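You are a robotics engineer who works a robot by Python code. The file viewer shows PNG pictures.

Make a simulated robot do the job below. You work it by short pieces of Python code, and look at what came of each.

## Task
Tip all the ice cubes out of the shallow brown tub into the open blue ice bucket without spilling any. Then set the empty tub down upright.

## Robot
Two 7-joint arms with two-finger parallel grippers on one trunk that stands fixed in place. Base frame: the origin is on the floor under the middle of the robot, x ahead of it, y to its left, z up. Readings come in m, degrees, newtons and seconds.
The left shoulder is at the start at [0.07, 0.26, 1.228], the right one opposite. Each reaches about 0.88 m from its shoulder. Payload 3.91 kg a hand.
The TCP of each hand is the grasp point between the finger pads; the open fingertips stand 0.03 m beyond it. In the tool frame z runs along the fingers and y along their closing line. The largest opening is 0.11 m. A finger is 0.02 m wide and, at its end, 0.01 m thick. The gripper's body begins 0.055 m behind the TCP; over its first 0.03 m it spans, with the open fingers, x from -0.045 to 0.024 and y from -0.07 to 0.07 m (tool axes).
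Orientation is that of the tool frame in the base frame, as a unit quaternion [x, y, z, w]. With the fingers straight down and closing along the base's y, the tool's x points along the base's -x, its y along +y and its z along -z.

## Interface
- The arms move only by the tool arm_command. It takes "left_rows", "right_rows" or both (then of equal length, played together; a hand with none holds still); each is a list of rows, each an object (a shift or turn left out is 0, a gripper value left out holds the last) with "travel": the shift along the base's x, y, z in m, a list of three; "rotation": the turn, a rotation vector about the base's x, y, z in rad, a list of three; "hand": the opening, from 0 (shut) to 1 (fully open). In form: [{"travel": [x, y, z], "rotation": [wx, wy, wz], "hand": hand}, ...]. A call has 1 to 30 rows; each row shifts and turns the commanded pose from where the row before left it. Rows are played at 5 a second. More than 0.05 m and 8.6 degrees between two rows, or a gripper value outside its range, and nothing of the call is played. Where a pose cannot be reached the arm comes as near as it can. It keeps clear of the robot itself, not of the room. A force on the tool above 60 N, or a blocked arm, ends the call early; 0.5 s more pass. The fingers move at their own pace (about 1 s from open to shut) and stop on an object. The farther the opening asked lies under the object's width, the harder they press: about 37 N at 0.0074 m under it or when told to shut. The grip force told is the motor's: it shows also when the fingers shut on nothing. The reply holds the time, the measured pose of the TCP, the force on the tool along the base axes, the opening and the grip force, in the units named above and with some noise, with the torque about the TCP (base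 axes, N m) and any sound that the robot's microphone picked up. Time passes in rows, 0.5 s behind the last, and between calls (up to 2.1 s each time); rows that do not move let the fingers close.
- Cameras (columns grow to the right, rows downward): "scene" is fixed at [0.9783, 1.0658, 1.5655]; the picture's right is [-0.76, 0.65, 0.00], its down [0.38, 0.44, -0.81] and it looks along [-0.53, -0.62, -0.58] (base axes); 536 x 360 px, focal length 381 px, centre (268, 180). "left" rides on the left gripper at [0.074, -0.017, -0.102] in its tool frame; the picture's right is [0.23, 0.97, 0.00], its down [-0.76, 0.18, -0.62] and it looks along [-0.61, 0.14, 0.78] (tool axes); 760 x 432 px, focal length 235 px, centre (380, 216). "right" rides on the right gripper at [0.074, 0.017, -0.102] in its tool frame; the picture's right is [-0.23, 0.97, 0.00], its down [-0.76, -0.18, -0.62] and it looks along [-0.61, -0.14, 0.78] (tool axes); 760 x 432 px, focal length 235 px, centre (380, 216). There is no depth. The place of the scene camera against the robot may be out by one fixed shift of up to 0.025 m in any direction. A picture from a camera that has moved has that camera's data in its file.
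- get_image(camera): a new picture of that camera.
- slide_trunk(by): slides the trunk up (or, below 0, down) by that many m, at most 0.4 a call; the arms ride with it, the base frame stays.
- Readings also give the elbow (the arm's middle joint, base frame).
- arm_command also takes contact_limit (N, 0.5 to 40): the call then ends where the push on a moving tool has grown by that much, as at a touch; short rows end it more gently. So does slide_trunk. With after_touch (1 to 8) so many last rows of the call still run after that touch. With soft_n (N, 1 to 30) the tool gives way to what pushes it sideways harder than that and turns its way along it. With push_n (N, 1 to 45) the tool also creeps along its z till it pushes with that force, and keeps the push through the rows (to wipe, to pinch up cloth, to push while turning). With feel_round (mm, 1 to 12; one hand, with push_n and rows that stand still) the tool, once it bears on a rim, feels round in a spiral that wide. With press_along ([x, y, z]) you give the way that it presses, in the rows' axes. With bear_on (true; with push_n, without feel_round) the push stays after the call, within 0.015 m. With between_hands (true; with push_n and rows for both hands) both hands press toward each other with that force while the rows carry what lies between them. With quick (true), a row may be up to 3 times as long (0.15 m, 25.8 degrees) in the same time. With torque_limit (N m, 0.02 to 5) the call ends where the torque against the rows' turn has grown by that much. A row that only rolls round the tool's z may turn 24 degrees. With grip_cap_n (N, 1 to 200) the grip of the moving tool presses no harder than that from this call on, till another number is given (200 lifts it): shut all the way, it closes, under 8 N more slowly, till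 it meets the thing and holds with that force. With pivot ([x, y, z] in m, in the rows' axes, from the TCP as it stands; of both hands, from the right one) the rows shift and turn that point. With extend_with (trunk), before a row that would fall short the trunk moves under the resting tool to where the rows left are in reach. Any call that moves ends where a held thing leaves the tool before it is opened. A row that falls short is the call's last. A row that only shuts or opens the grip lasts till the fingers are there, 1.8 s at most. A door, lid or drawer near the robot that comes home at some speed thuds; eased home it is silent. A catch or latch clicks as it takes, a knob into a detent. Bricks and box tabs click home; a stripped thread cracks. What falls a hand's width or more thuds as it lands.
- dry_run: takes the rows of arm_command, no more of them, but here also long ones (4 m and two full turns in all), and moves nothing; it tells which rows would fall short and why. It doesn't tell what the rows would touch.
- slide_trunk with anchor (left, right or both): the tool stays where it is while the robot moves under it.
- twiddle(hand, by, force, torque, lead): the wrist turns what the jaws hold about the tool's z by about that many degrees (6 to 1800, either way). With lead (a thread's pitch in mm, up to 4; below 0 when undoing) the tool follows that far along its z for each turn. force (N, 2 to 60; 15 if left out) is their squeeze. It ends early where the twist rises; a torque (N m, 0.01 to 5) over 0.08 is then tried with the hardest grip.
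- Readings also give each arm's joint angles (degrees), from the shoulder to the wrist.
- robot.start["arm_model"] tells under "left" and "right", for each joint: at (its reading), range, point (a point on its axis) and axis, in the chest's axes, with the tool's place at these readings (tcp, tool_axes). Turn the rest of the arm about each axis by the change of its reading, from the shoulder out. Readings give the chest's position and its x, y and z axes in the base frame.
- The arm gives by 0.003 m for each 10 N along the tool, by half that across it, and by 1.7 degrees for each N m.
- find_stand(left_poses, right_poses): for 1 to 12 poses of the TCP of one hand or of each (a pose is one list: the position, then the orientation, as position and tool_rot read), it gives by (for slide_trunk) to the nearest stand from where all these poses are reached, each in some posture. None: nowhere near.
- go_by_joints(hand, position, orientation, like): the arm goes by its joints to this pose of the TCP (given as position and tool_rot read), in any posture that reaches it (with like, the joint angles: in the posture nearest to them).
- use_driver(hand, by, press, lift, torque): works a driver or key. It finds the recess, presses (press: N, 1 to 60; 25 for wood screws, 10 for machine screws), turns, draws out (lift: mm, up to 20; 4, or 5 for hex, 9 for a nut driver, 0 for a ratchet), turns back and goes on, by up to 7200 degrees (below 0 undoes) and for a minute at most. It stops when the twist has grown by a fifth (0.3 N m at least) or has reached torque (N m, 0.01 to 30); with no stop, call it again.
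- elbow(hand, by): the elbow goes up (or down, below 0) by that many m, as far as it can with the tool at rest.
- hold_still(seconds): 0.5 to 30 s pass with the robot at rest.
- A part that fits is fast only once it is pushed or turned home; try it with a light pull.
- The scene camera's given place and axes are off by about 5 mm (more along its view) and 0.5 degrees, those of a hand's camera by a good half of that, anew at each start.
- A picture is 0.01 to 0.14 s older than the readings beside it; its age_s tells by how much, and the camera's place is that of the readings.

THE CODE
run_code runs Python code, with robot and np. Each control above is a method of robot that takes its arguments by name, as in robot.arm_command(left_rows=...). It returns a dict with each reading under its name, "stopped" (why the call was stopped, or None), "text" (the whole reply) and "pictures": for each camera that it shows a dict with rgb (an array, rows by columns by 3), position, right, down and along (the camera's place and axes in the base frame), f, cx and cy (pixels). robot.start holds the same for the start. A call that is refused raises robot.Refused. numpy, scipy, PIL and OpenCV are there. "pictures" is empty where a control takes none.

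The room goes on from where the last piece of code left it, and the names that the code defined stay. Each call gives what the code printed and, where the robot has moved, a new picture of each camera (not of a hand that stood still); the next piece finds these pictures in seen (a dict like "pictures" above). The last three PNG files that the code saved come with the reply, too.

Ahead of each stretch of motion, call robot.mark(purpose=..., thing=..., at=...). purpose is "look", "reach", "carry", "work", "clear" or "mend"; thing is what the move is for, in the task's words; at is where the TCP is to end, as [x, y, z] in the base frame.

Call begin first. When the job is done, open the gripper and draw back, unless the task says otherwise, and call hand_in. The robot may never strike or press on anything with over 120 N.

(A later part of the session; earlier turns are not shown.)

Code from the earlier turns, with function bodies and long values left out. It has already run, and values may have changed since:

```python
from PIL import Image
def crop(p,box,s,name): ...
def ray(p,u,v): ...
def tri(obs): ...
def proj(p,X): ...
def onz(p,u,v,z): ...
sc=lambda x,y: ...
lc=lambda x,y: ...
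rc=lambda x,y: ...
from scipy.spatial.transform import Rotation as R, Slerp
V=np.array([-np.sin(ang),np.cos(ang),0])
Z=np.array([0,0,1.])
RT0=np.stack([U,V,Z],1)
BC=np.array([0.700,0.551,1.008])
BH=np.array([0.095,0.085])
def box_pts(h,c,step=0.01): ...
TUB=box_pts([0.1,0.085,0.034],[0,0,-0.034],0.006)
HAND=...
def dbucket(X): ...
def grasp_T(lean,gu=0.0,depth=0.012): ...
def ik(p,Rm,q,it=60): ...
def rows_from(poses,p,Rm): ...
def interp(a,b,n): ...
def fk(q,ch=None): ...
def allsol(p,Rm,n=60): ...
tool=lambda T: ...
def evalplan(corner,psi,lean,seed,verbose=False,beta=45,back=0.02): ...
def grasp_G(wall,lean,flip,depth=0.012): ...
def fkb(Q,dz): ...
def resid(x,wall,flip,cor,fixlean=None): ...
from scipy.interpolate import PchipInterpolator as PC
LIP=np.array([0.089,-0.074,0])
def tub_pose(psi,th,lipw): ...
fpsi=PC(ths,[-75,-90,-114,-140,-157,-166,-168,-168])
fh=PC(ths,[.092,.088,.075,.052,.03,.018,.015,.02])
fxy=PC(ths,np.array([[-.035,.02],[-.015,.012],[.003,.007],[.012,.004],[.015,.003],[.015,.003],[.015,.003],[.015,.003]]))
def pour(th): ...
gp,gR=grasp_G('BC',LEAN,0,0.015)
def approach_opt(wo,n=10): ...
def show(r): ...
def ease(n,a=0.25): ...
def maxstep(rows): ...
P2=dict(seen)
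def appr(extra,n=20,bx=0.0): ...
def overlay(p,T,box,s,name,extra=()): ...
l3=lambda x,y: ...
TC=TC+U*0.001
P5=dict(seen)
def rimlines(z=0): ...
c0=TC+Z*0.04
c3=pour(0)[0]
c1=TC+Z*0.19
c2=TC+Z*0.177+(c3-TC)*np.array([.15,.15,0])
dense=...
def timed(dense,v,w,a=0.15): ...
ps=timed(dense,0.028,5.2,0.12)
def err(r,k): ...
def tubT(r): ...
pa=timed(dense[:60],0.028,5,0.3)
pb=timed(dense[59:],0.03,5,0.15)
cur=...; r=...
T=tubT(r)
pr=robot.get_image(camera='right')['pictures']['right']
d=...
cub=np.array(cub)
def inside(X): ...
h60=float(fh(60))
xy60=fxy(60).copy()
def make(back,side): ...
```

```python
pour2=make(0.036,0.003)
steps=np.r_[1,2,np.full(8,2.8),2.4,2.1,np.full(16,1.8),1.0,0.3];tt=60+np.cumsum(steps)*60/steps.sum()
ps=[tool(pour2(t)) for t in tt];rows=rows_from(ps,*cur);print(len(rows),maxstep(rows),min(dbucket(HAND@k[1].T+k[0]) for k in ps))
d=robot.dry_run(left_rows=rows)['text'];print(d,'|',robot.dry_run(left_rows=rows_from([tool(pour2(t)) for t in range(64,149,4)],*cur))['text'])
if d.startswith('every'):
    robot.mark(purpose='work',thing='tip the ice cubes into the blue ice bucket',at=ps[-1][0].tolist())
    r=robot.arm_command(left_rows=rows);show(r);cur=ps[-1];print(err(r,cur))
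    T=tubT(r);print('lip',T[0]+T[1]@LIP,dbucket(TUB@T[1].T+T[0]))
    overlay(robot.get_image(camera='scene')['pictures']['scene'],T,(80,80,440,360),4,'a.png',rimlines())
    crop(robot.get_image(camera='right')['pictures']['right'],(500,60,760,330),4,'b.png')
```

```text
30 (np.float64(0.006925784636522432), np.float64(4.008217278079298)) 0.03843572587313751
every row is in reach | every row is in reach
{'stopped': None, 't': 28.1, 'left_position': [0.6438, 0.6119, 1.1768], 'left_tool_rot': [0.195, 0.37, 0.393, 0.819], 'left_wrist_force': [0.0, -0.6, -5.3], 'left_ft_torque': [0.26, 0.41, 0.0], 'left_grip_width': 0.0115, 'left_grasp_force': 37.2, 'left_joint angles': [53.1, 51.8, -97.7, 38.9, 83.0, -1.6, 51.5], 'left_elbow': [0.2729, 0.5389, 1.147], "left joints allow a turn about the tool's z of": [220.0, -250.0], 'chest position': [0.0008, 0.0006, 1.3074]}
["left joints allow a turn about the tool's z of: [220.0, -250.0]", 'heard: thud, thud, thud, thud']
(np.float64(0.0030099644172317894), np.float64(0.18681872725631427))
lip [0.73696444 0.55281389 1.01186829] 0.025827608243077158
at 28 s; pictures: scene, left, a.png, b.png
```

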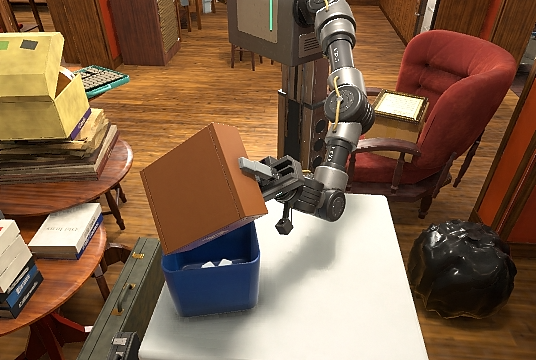

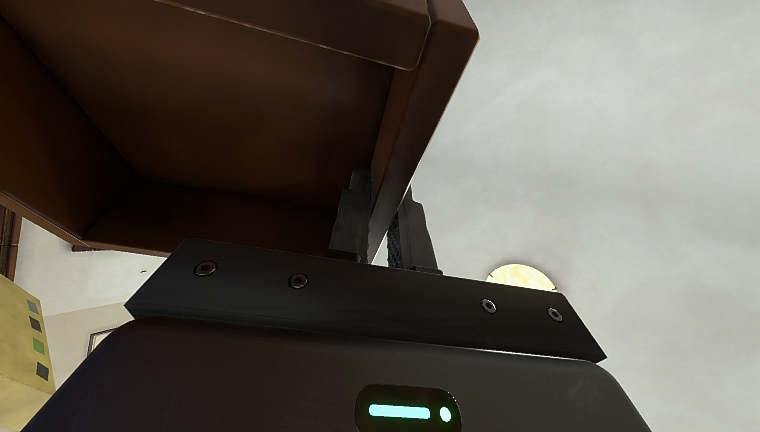

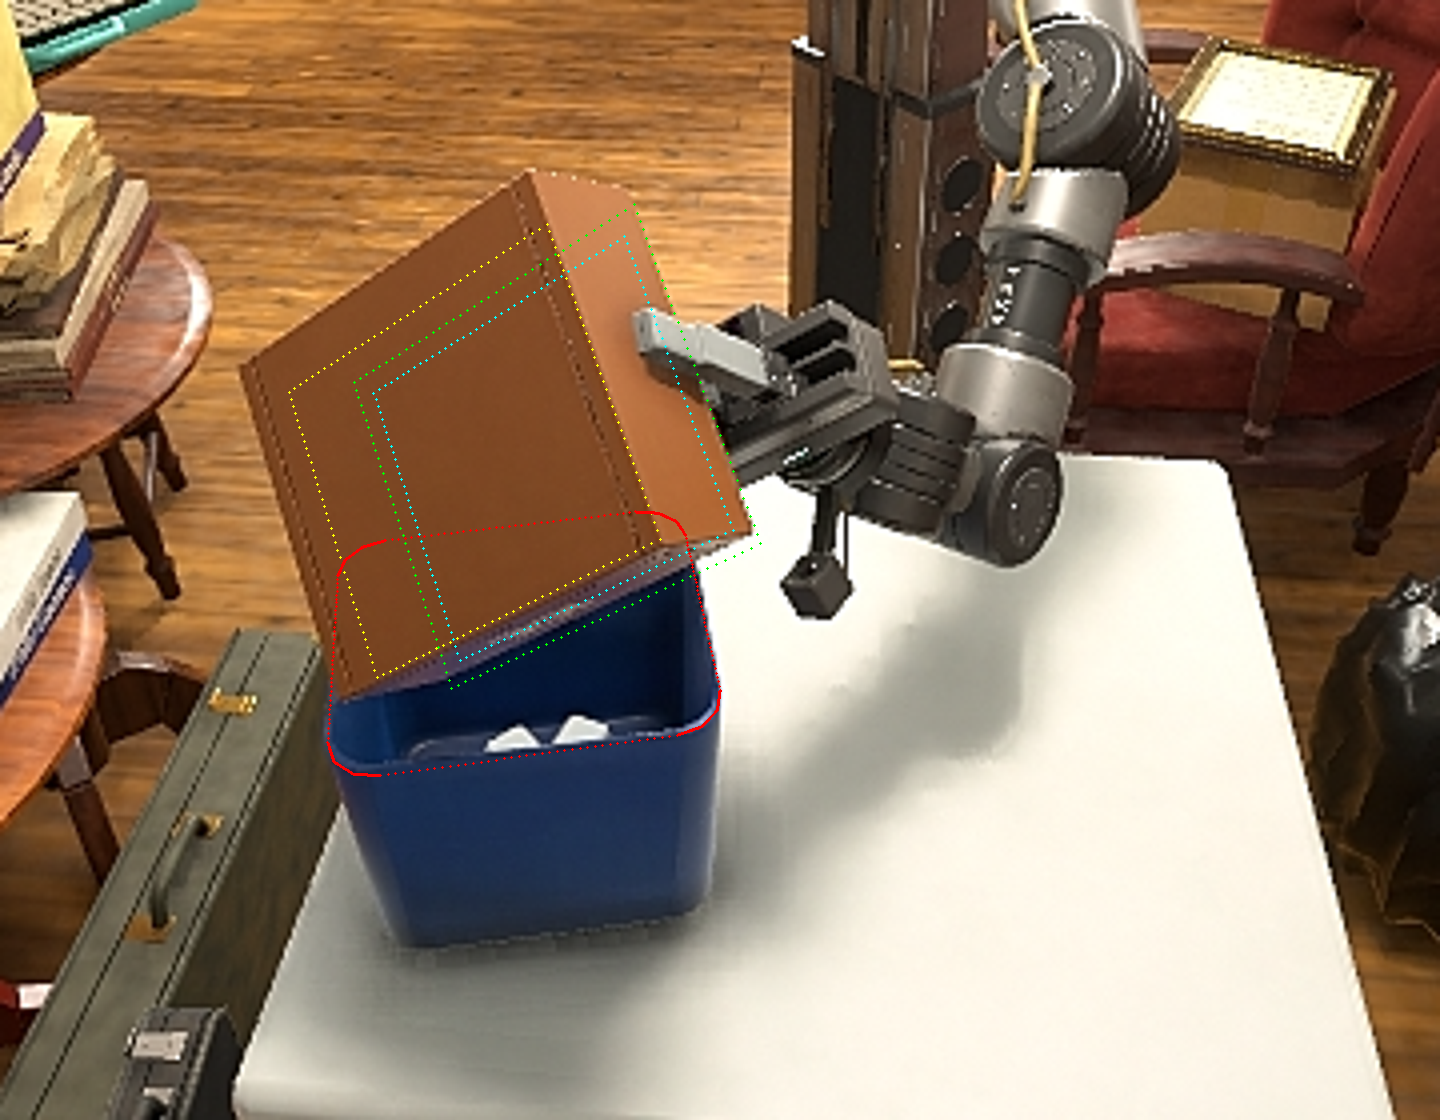

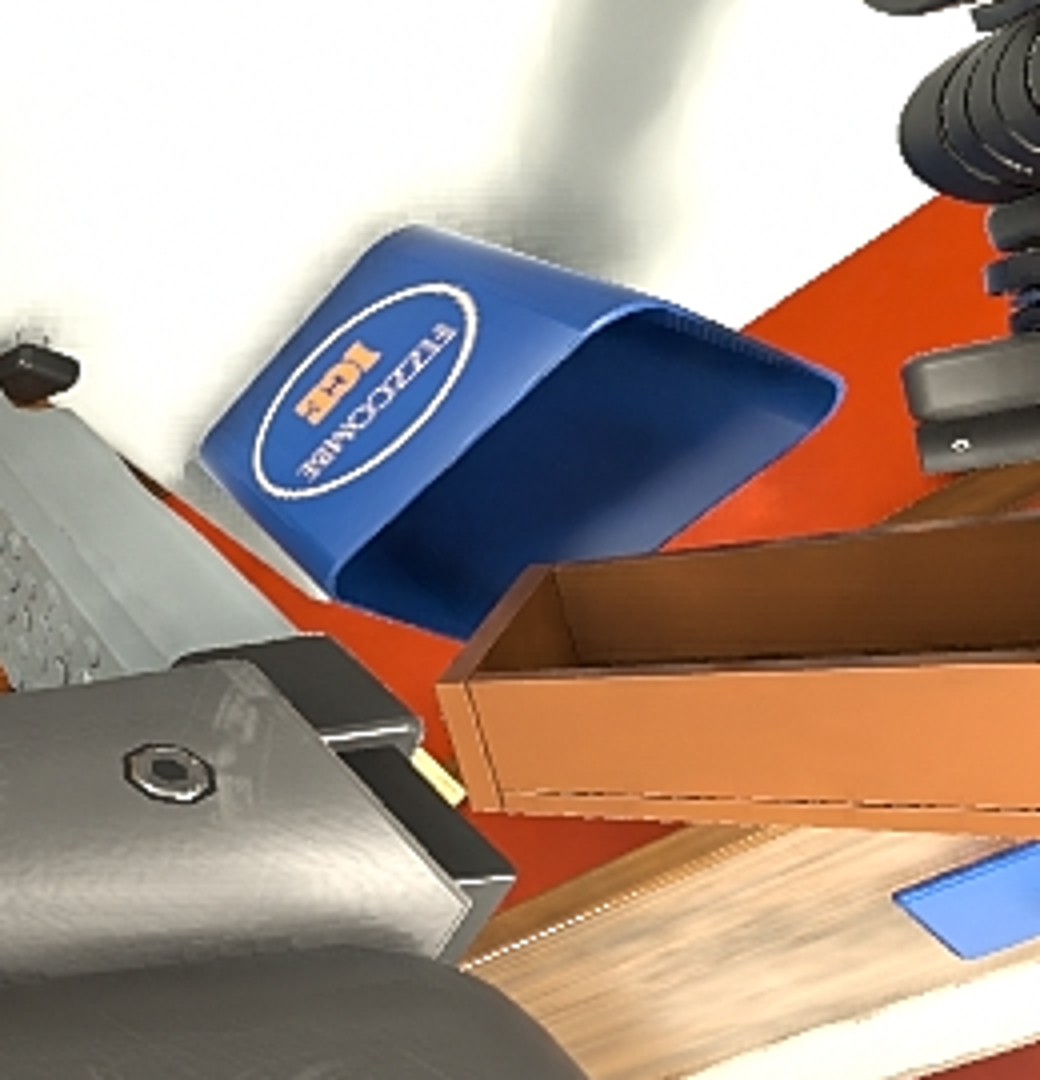

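```python
pr=robot.get_image(camera='right')['pictures']['right'];pl=robot.get_image(camera='left')['pictures']['left']
cc=np.array([[0.075+sx*.012,-0.061+sy*.012,z] for sx in(-1,1) for sy in(-1,1) for z in(-0.032,-0.057)])
W=cc@T[1].T+T[0]
ol=T[1].T@(np.array(pr['position'])-T[0])
for c,w in zip(cc,W):
    hit=c+(ol-c)*(0-c[2])/(ol[2]-c[2])
    print(np.round(c,3),'right cam sees:',abs(hit[0])<.088 and abs(hit[1])<.074,np.round(proj(pr,w)),'left px',np.round(proj(pl,w)))
Image.fromarray(np.clip(pl['rgb'][:260,:480].astype(float)*3,0,255).astype('uint8')).resize((1440,780)).save('a.png')
Image.fromarray(pr['rgb']).resize((1520,864)).save('b.png')
```

```text
[ 0.063 -0.073 -0.032] right cam sees: True [656. 213.] left px [-171. -131.]
[ 0.063 -0.073 -0.057] right cam sees: True [659. 223.] left px [ -55. -126.]
[ 0.063 -0.049 -0.032] right cam sees: True [654. 217.] left px [-51.  -5.]
[ 0.063 -0.049 -0.057] right cam sees: False [657. 227.] left px [ 22. -21.]
[ 0.087 -0.073 -0.032] right cam sees: True [640. 214.] left px [-305. -171.]
[ 0.087 -0.073 -0.057] right cam sees: True [643. 224.] left px [-155. -158.]
[ 0.087 -0.049 -0.032] right cam sees: True [637. 218.] left px [-144.  -28.]
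[ 0.087 -0.049 -0.057] right cam sees: False [640. 228.] left px [-54. -41.]
at 28 s; pictures: a.png, b.png
```

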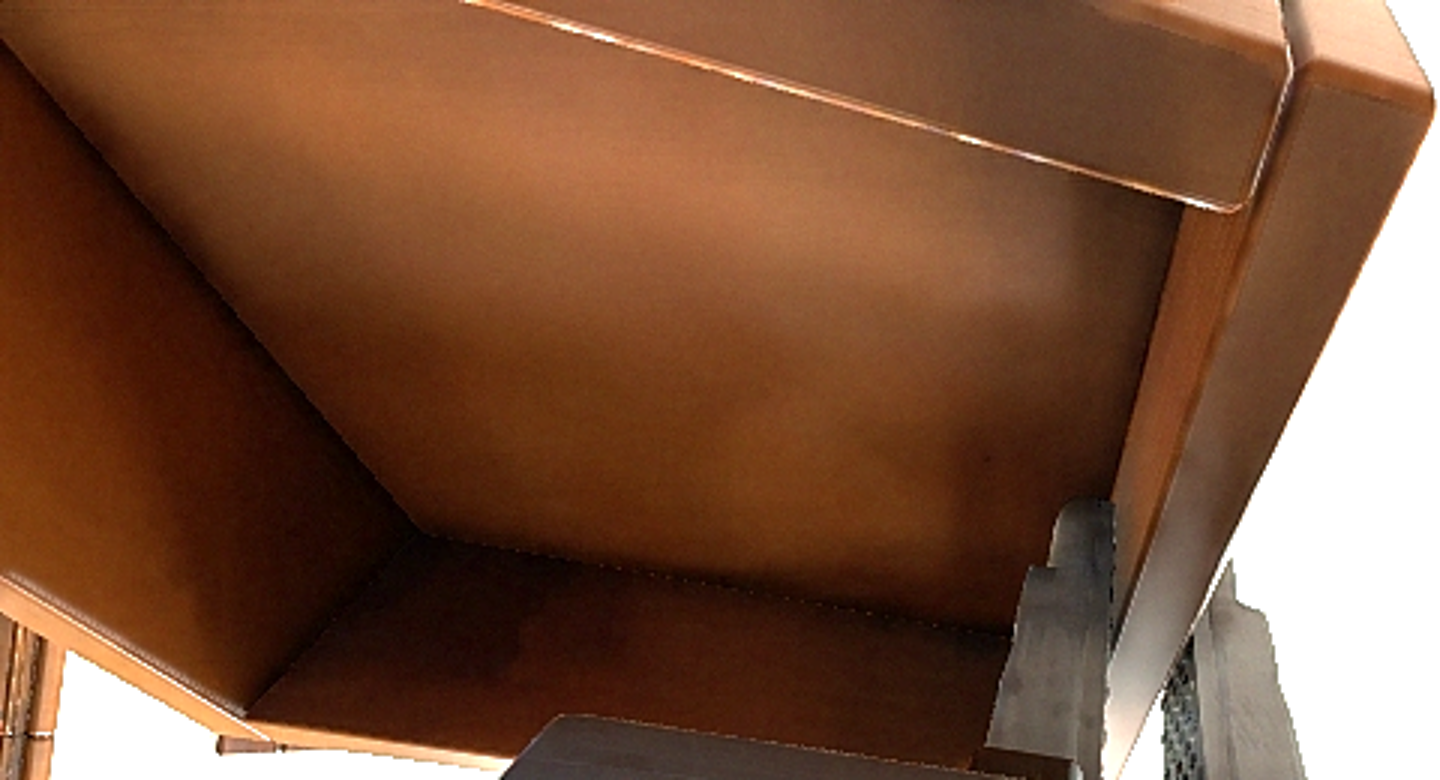

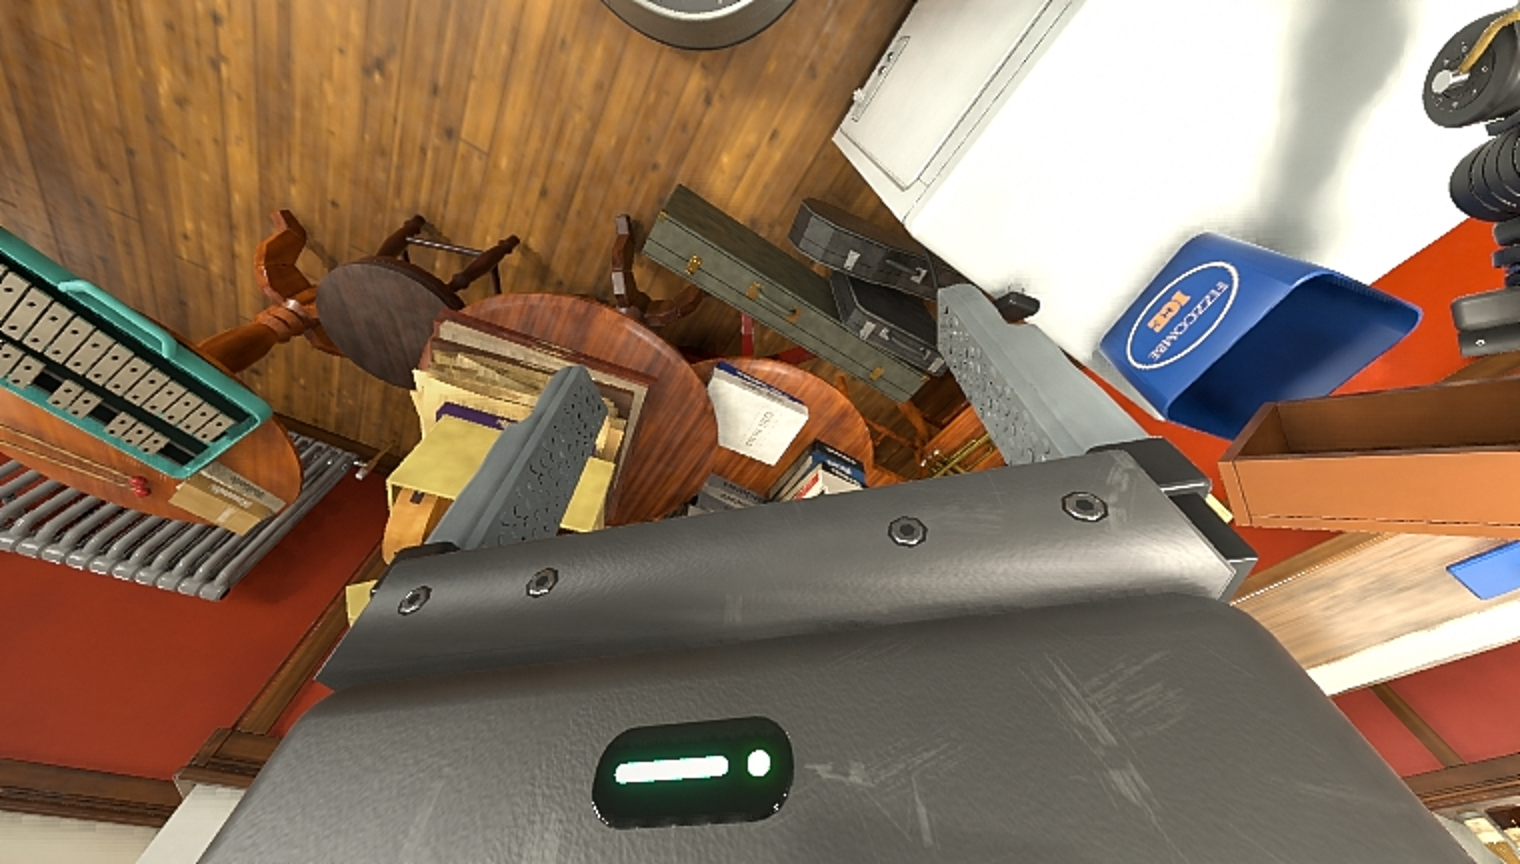

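```python
TE=TC-V*0.012
Ta=pour2(120);rv=R.from_matrix(RT0@Ta[1].T).as_rotvec();print(np.degrees(np.linalg.norm(rv)),Ta[0])
def back_path(h1,h2,tr):
    c0=Ta[0];c3=TE+Z*0.012;c1=c0+(c3-c0)*np.array([.35,.35,0])+Z*h1;c2=TE+Z*h2;out=[]
    for t in np.linspace(0,1,80):
        x=min(1,t/tr);s=1-(1-x)**1.5
        out.append(((1-t)**3*c0+3*(1-t)**2*t*c1+3*(1-t)*t*t*c2+t**3*c3,R.from_rotvec(rv*s).as_matrix()@Ta[1]))
    return out
for h1,h2,tr in((0.06,0.2,0.85),(0.09,0.22,0.85),(0.12,0.2,0.85),(0.12,0.25,0.85),(0.09,0.25,0.8)):
    dn=back_path(h1,h2,tr);cl=[dbucket(TUB@T_[1].T+T_[0]) for T_ in dn];hc=min(dbucket(HAND@tool(T_)[1].T+tool(T_)[0]) for T_ in dn)
    ps=timed(dn,0.035,7.5,0.18)
    print(h1,h2,tr,round(min(cl),3),np.argmin(cl),round(hc,3),round(min((TUB@T_[1].T+T_[0])[:,2].min() for T_ in dn),3),len(ps),np.round(maxstep(rows_from(ps,*cur)),3),robot.dry_run(left_rows=rows_from(ps[:29]+[tool((TE-Z*.003,RT0))],*cur))['text'][:200])
```

```text
139.54954654832662 [0.67727767 0.55344696 1.10981671]
0.06 0.2 0.85 0.0 38 0.038 0.867 29 [0.03  6.982] every row is in reach
0.09 0.22 0.85 0.016 41 0.038 0.867 30 [0.032 6.859] every row is in reach
0.12 0.2 0.85 0.018 43 0.038 0.867 30 [0.031 6.853] every row is in reach
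0.12 0.25 0.85 0.025 0 0.038 0.867 31 [0.033 6.756] every row is in reach
0.09 0.25 0.8 0.025 0 0.038 0.867 31 [0.033 6.829] every row is in reach
at 28 s; pictures: scene
```

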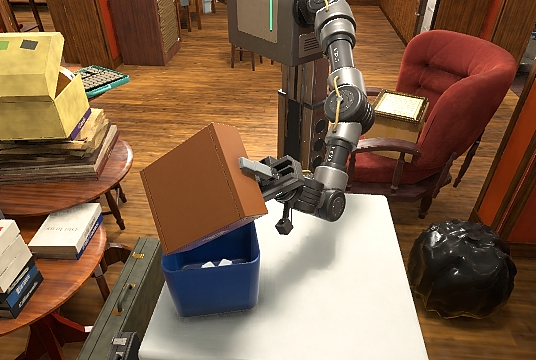

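```python
dn=back_path(0.10,0.25,0.8);ps=timed(dn,0.038,7.8,0.18);rows=rows_from(ps,*cur);print(len(rows),maxstep(rows),min(dbucket(TUB@T_[1].T+T_[0]) for T_ in dn[10:]))
GE=tool((TE,RT0))
d=robot.dry_run(left_rows=rows)['text'];print(d)
if d.startswith('every'):
    robot.mark(purpose='carry',thing='empty tub',at=GE[0].tolist())
    r=robot.arm_command(left_rows=rows);show(r);cur=ps[-1];print(err(r,cur))
    if r['stopped'] is None and err(r,cur)[0]<0.005 and err(r,cur)[1]<1.5:
        r=robot.arm_command(left_rows=[{'travel':[0,0,-z]} for z in (.004,.003,.002,.002,.001,.001)],contact_limit=4);show(r)
print(GE[0])
```

```text
29 (np.float64(0.03735529472098889), np.float64(7.266956186855956)) 0.03520055702220904
every row is in reach
{'stopped': None, 't': 35.3, 'left_position': [0.4353, 0.8108, 0.9219], 'left_tool_rot': [-0.494, 0.858, 0.069, 0.12], 'left_wrist_force': [0.8, -0.7, -4.0], 'left_ft_torque': [0.29, 0.44, -0.02], 'left_grip_width': 0.0115, 'left_grasp_force': 36.8, 'left_joint angles': [59.5, 67.9, -66.4, 35.0, -63.4, -8.6, 112.9], 'left_elbow': [0.2228, 0.6, 1.2304], "left joints allow a turn about the tool's z of": [320.0, -70.0], 'chest position': [0.0015, 0.001, 1.3028]}
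["left joints allow a turn about the tool's z of: [320.0, -70.0]"]
(np.float64(0.0027672908650389753), np.float64(0.16079404936344552))
{'stopped': "stopped in row 6 (left hand): the force on the tool changed by as much as was asked; the commanded pose now lies on the row's line, as far along as the tool got", 't': 37.2, 'left_position': [0.4333, 0.8116, 0.9111], 'left_tool_rot': [-0.494, 0.859, 0.068, 0.121], 'left_wrist_force': [0.0, 0.1, -4.4], 'left_ft_torque': [0.23, 0.39, -0.03], 'left_grip_width': 0.0115, 'left_grasp_force': 37.1, 'left_joint angles': [58.4, 66.9, -66.5, 33.1, -61.9, -7.7, 112.2], 'left_elbow': [0.2255, 0.5976, 1.2236], "left joints allow a turn about the tool's z of": [320.0, -70.0], 'chest position': [0.0013, 0.0011, 1.3028]}
["left joints allow a turn about the tool's z of: [320.0, -70.0]", "stopped in row 6 (left hand): the force on the tool changed by as much as was asked; the commanded pose now lies on the row's line, as far along as the tool got"]
[0.43402662 0.8123577  0.908     ]
at 37 s; pictures: scene, left
```

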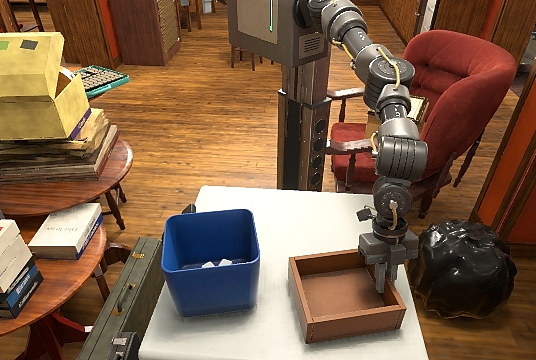

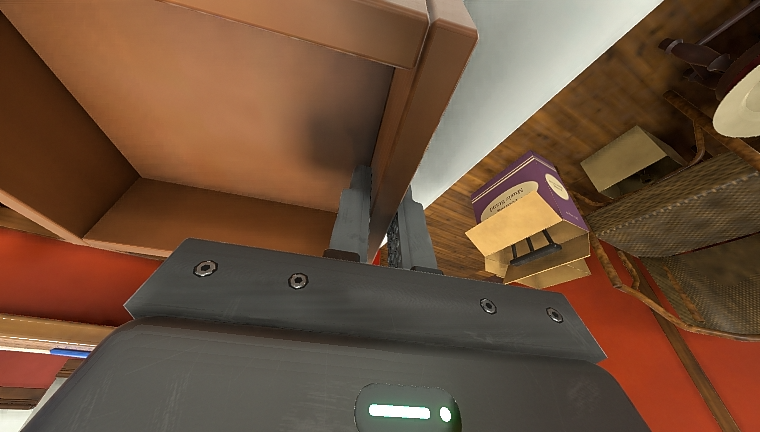

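```python
r=robot.arm_command(left_rows=[{'travel':[0,0,-0.0013]},{'travel':[0,0,-0.001]}]);show(r)
if r['left_wrist_force'][2]>-2:
    pc=np.array(r['left_position']);Rc=GE[1]
    end=pc+Z*0.17-V*0.06
    robot.mark(purpose='clear',thing='empty tub',at=end.tolist())
    r=robot.arm_command(left_rows=[{'hand':0.45}]);show(r)
    ps=[(pc+Z*0.17*t-V*0.06*t*t,Rc,0.45+0.55*min(1,1.3*t)) for t in ease(8,0.3)]
    rows=rows_from(ps,pc,Rc);d=robot.dry_run(left_rows=rows)['text'];print(d)
    if d.startswith('every'):
        r=robot.arm_command(left_rows=rows);show(r)
        overlay(robot.get_image(camera='scene')['pictures']['scene'],(TE,RT0),(100,170,440,360),4,'a.png',rimlines())
        crop(robot.get_image(camera='right')['pictures']['right'],(300,0,760,260),3,'b.png')
```

```text
{'stopped': None, 't': 37.9, 'left_position': [0.4336, 0.8111, 0.9108], 'left_tool_rot': [-0.494, 0.858, 0.068, 0.121], 'left_wrist_force': [-1.1, 0.0, -1.4], 'left_ft_torque': [0.37, 0.28, 0.03], 'left_grip_width': 0.0115, 'left_grasp_force': 36.8, 'left_joint angles': [58.5, 66.4, -66.7, 32.1, -61.8, -7.4, 111.6], 'left_elbow': [0.2264, 0.5958, 1.222], "left joints allow a turn about the tool's z of": [320.0, -70.0], 'chest position': [0.0004, 0.0011, 1.3041]}
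["left joints allow a turn about the tool's z of: [320.0, -70.0]"]
{'stopped': None, 't': 39.8, 'left_position': [0.4352, 0.8103, 0.9086], 'left_tool_rot': [-0.494, 0.858, 0.068, 0.121], 'left_wrist_force': [0.3, 0.2, 0.4], 'left_mean force': [0.07, 0.11, -0.93], 'left_ft_torque': [0.0, 0.01, 0.05], 'left_grip_width': 0.0498, 'left_grasp_force': 0.0, 'left_joint angles': [58.5, 66.4, -66.6, 32.0, -61.7, -7.4, 111.6], 'left_elbow': [0.2286, 0.5939, 1.2189], "left joints allow a turn about the tool's z of": [320.0, -70.0], 'chest position': [0.0003, 0.0013, 1.3041]}
["left joints allow a turn about the tool's z of: [320.0, -70.0]"]
every row is in reach
{'stopped': None, 't': 42.1, 'left_position': [0.4042, 0.7592, 1.0777], 'left_tool_rot': [-0.495, 0.858, 0.07, 0.119], 'left_wrist_force': [-0.1, -0.9, -0.5], 'left_ft_torque': [0.01, -0.01, 0.01], 'left_grip_width': 0.11, 'left_grasp_force': 0.0, 'left_joint angles': [106.3, 83.2, -102.0, 71.6, -83.8, -11.3, 137.0], 'left_elbow': [0.143, 0.6319, 1.3175], "left joints allow a turn about the tool's z of": [310.0, -30.0], 'chest position': [-0.0002, 0.001, 1.3036]}
["left joints allow a turn about the tool's z of: [310.0, -30.0]"]
at 42 s; pictures: scene, left, a.png, b.png
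```

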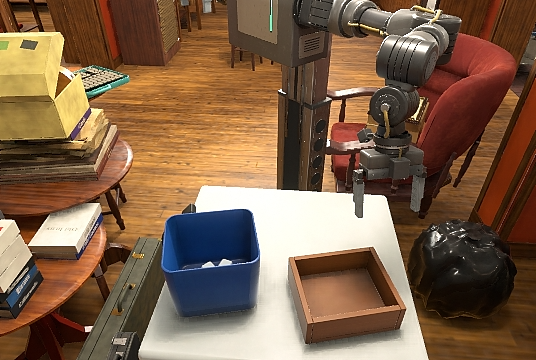

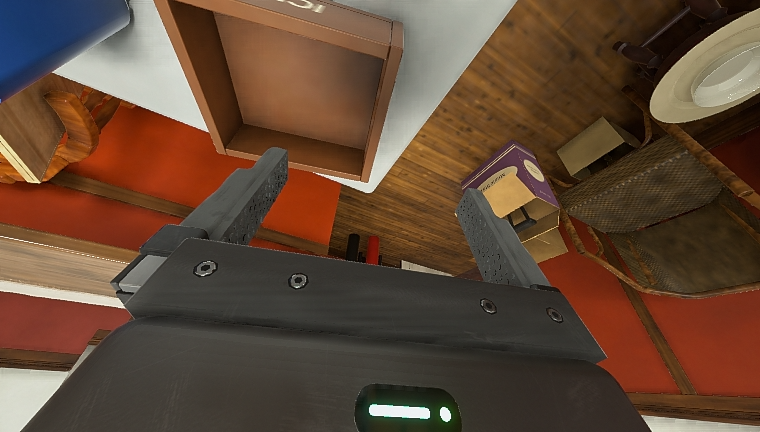

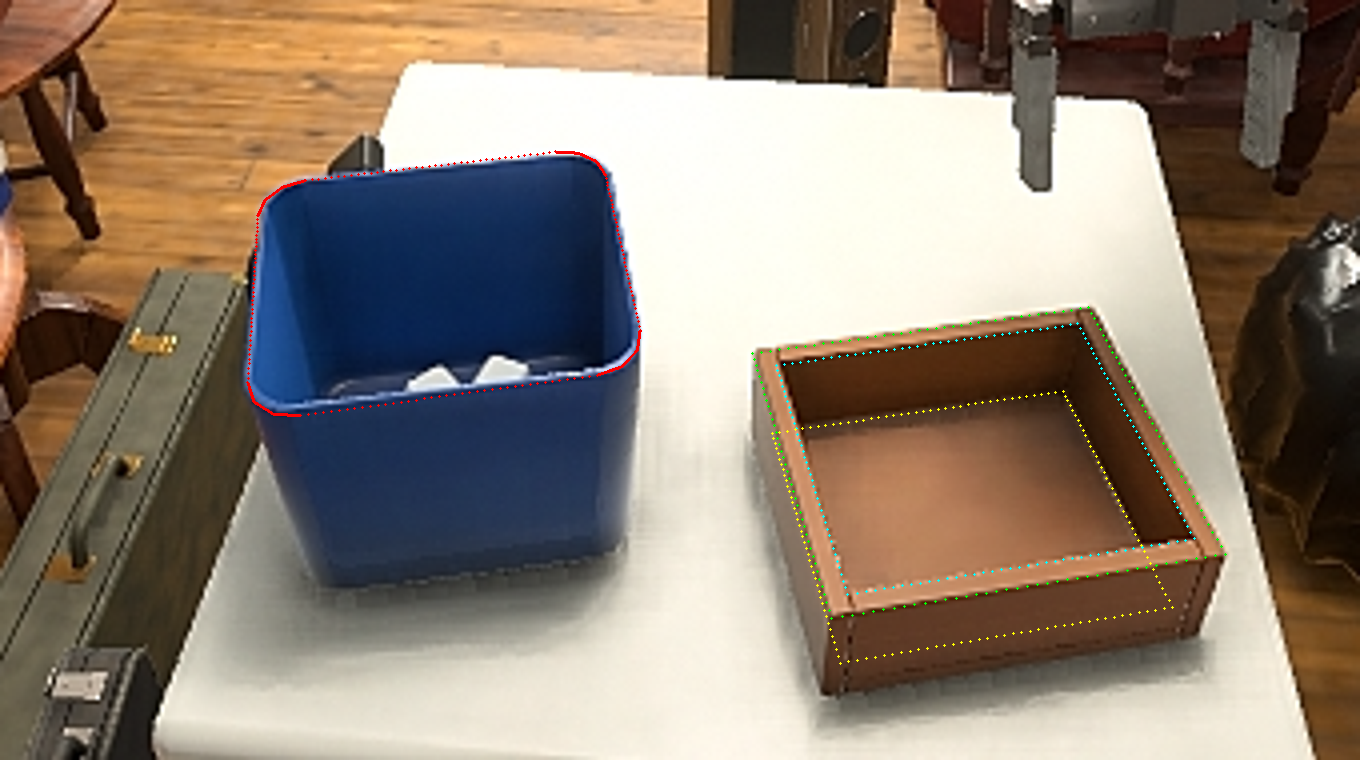

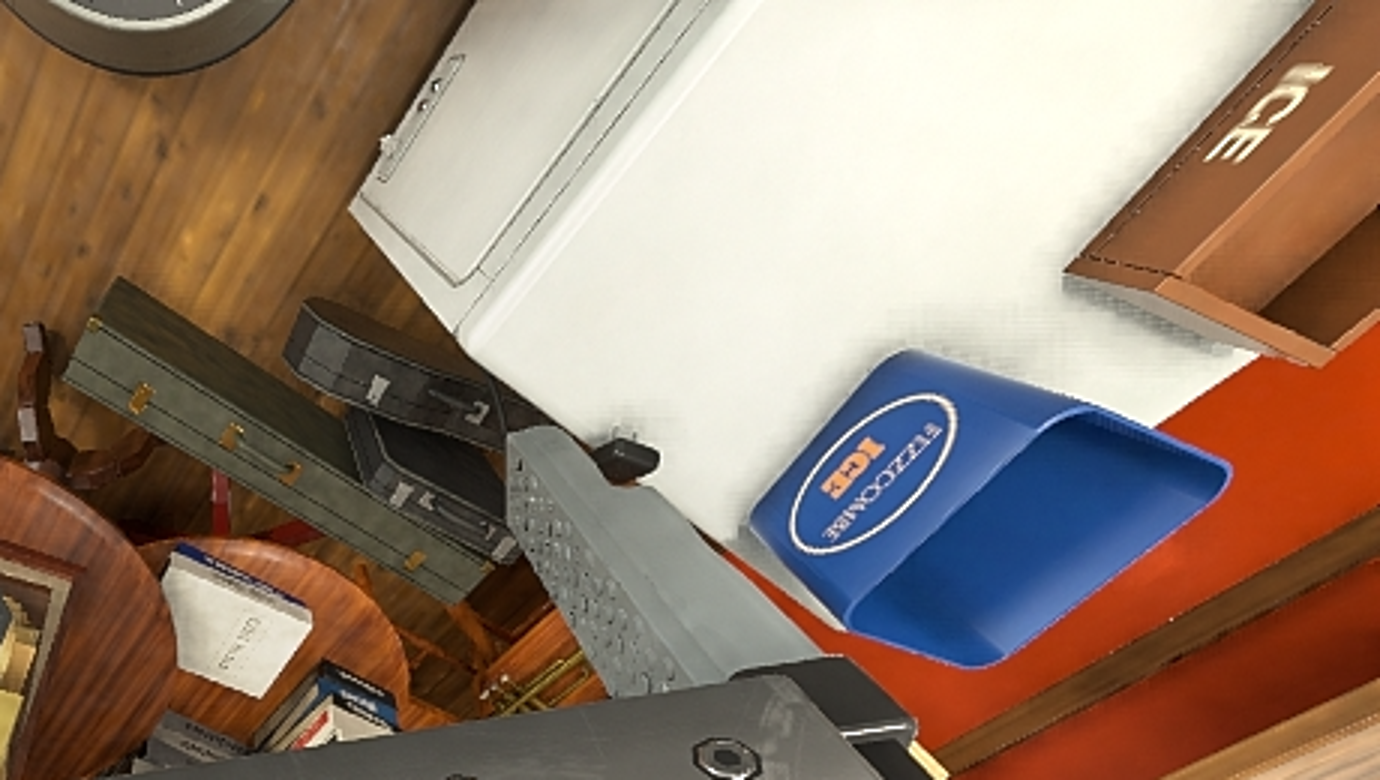

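Request:
hand_in()

```text
Handed in.
```

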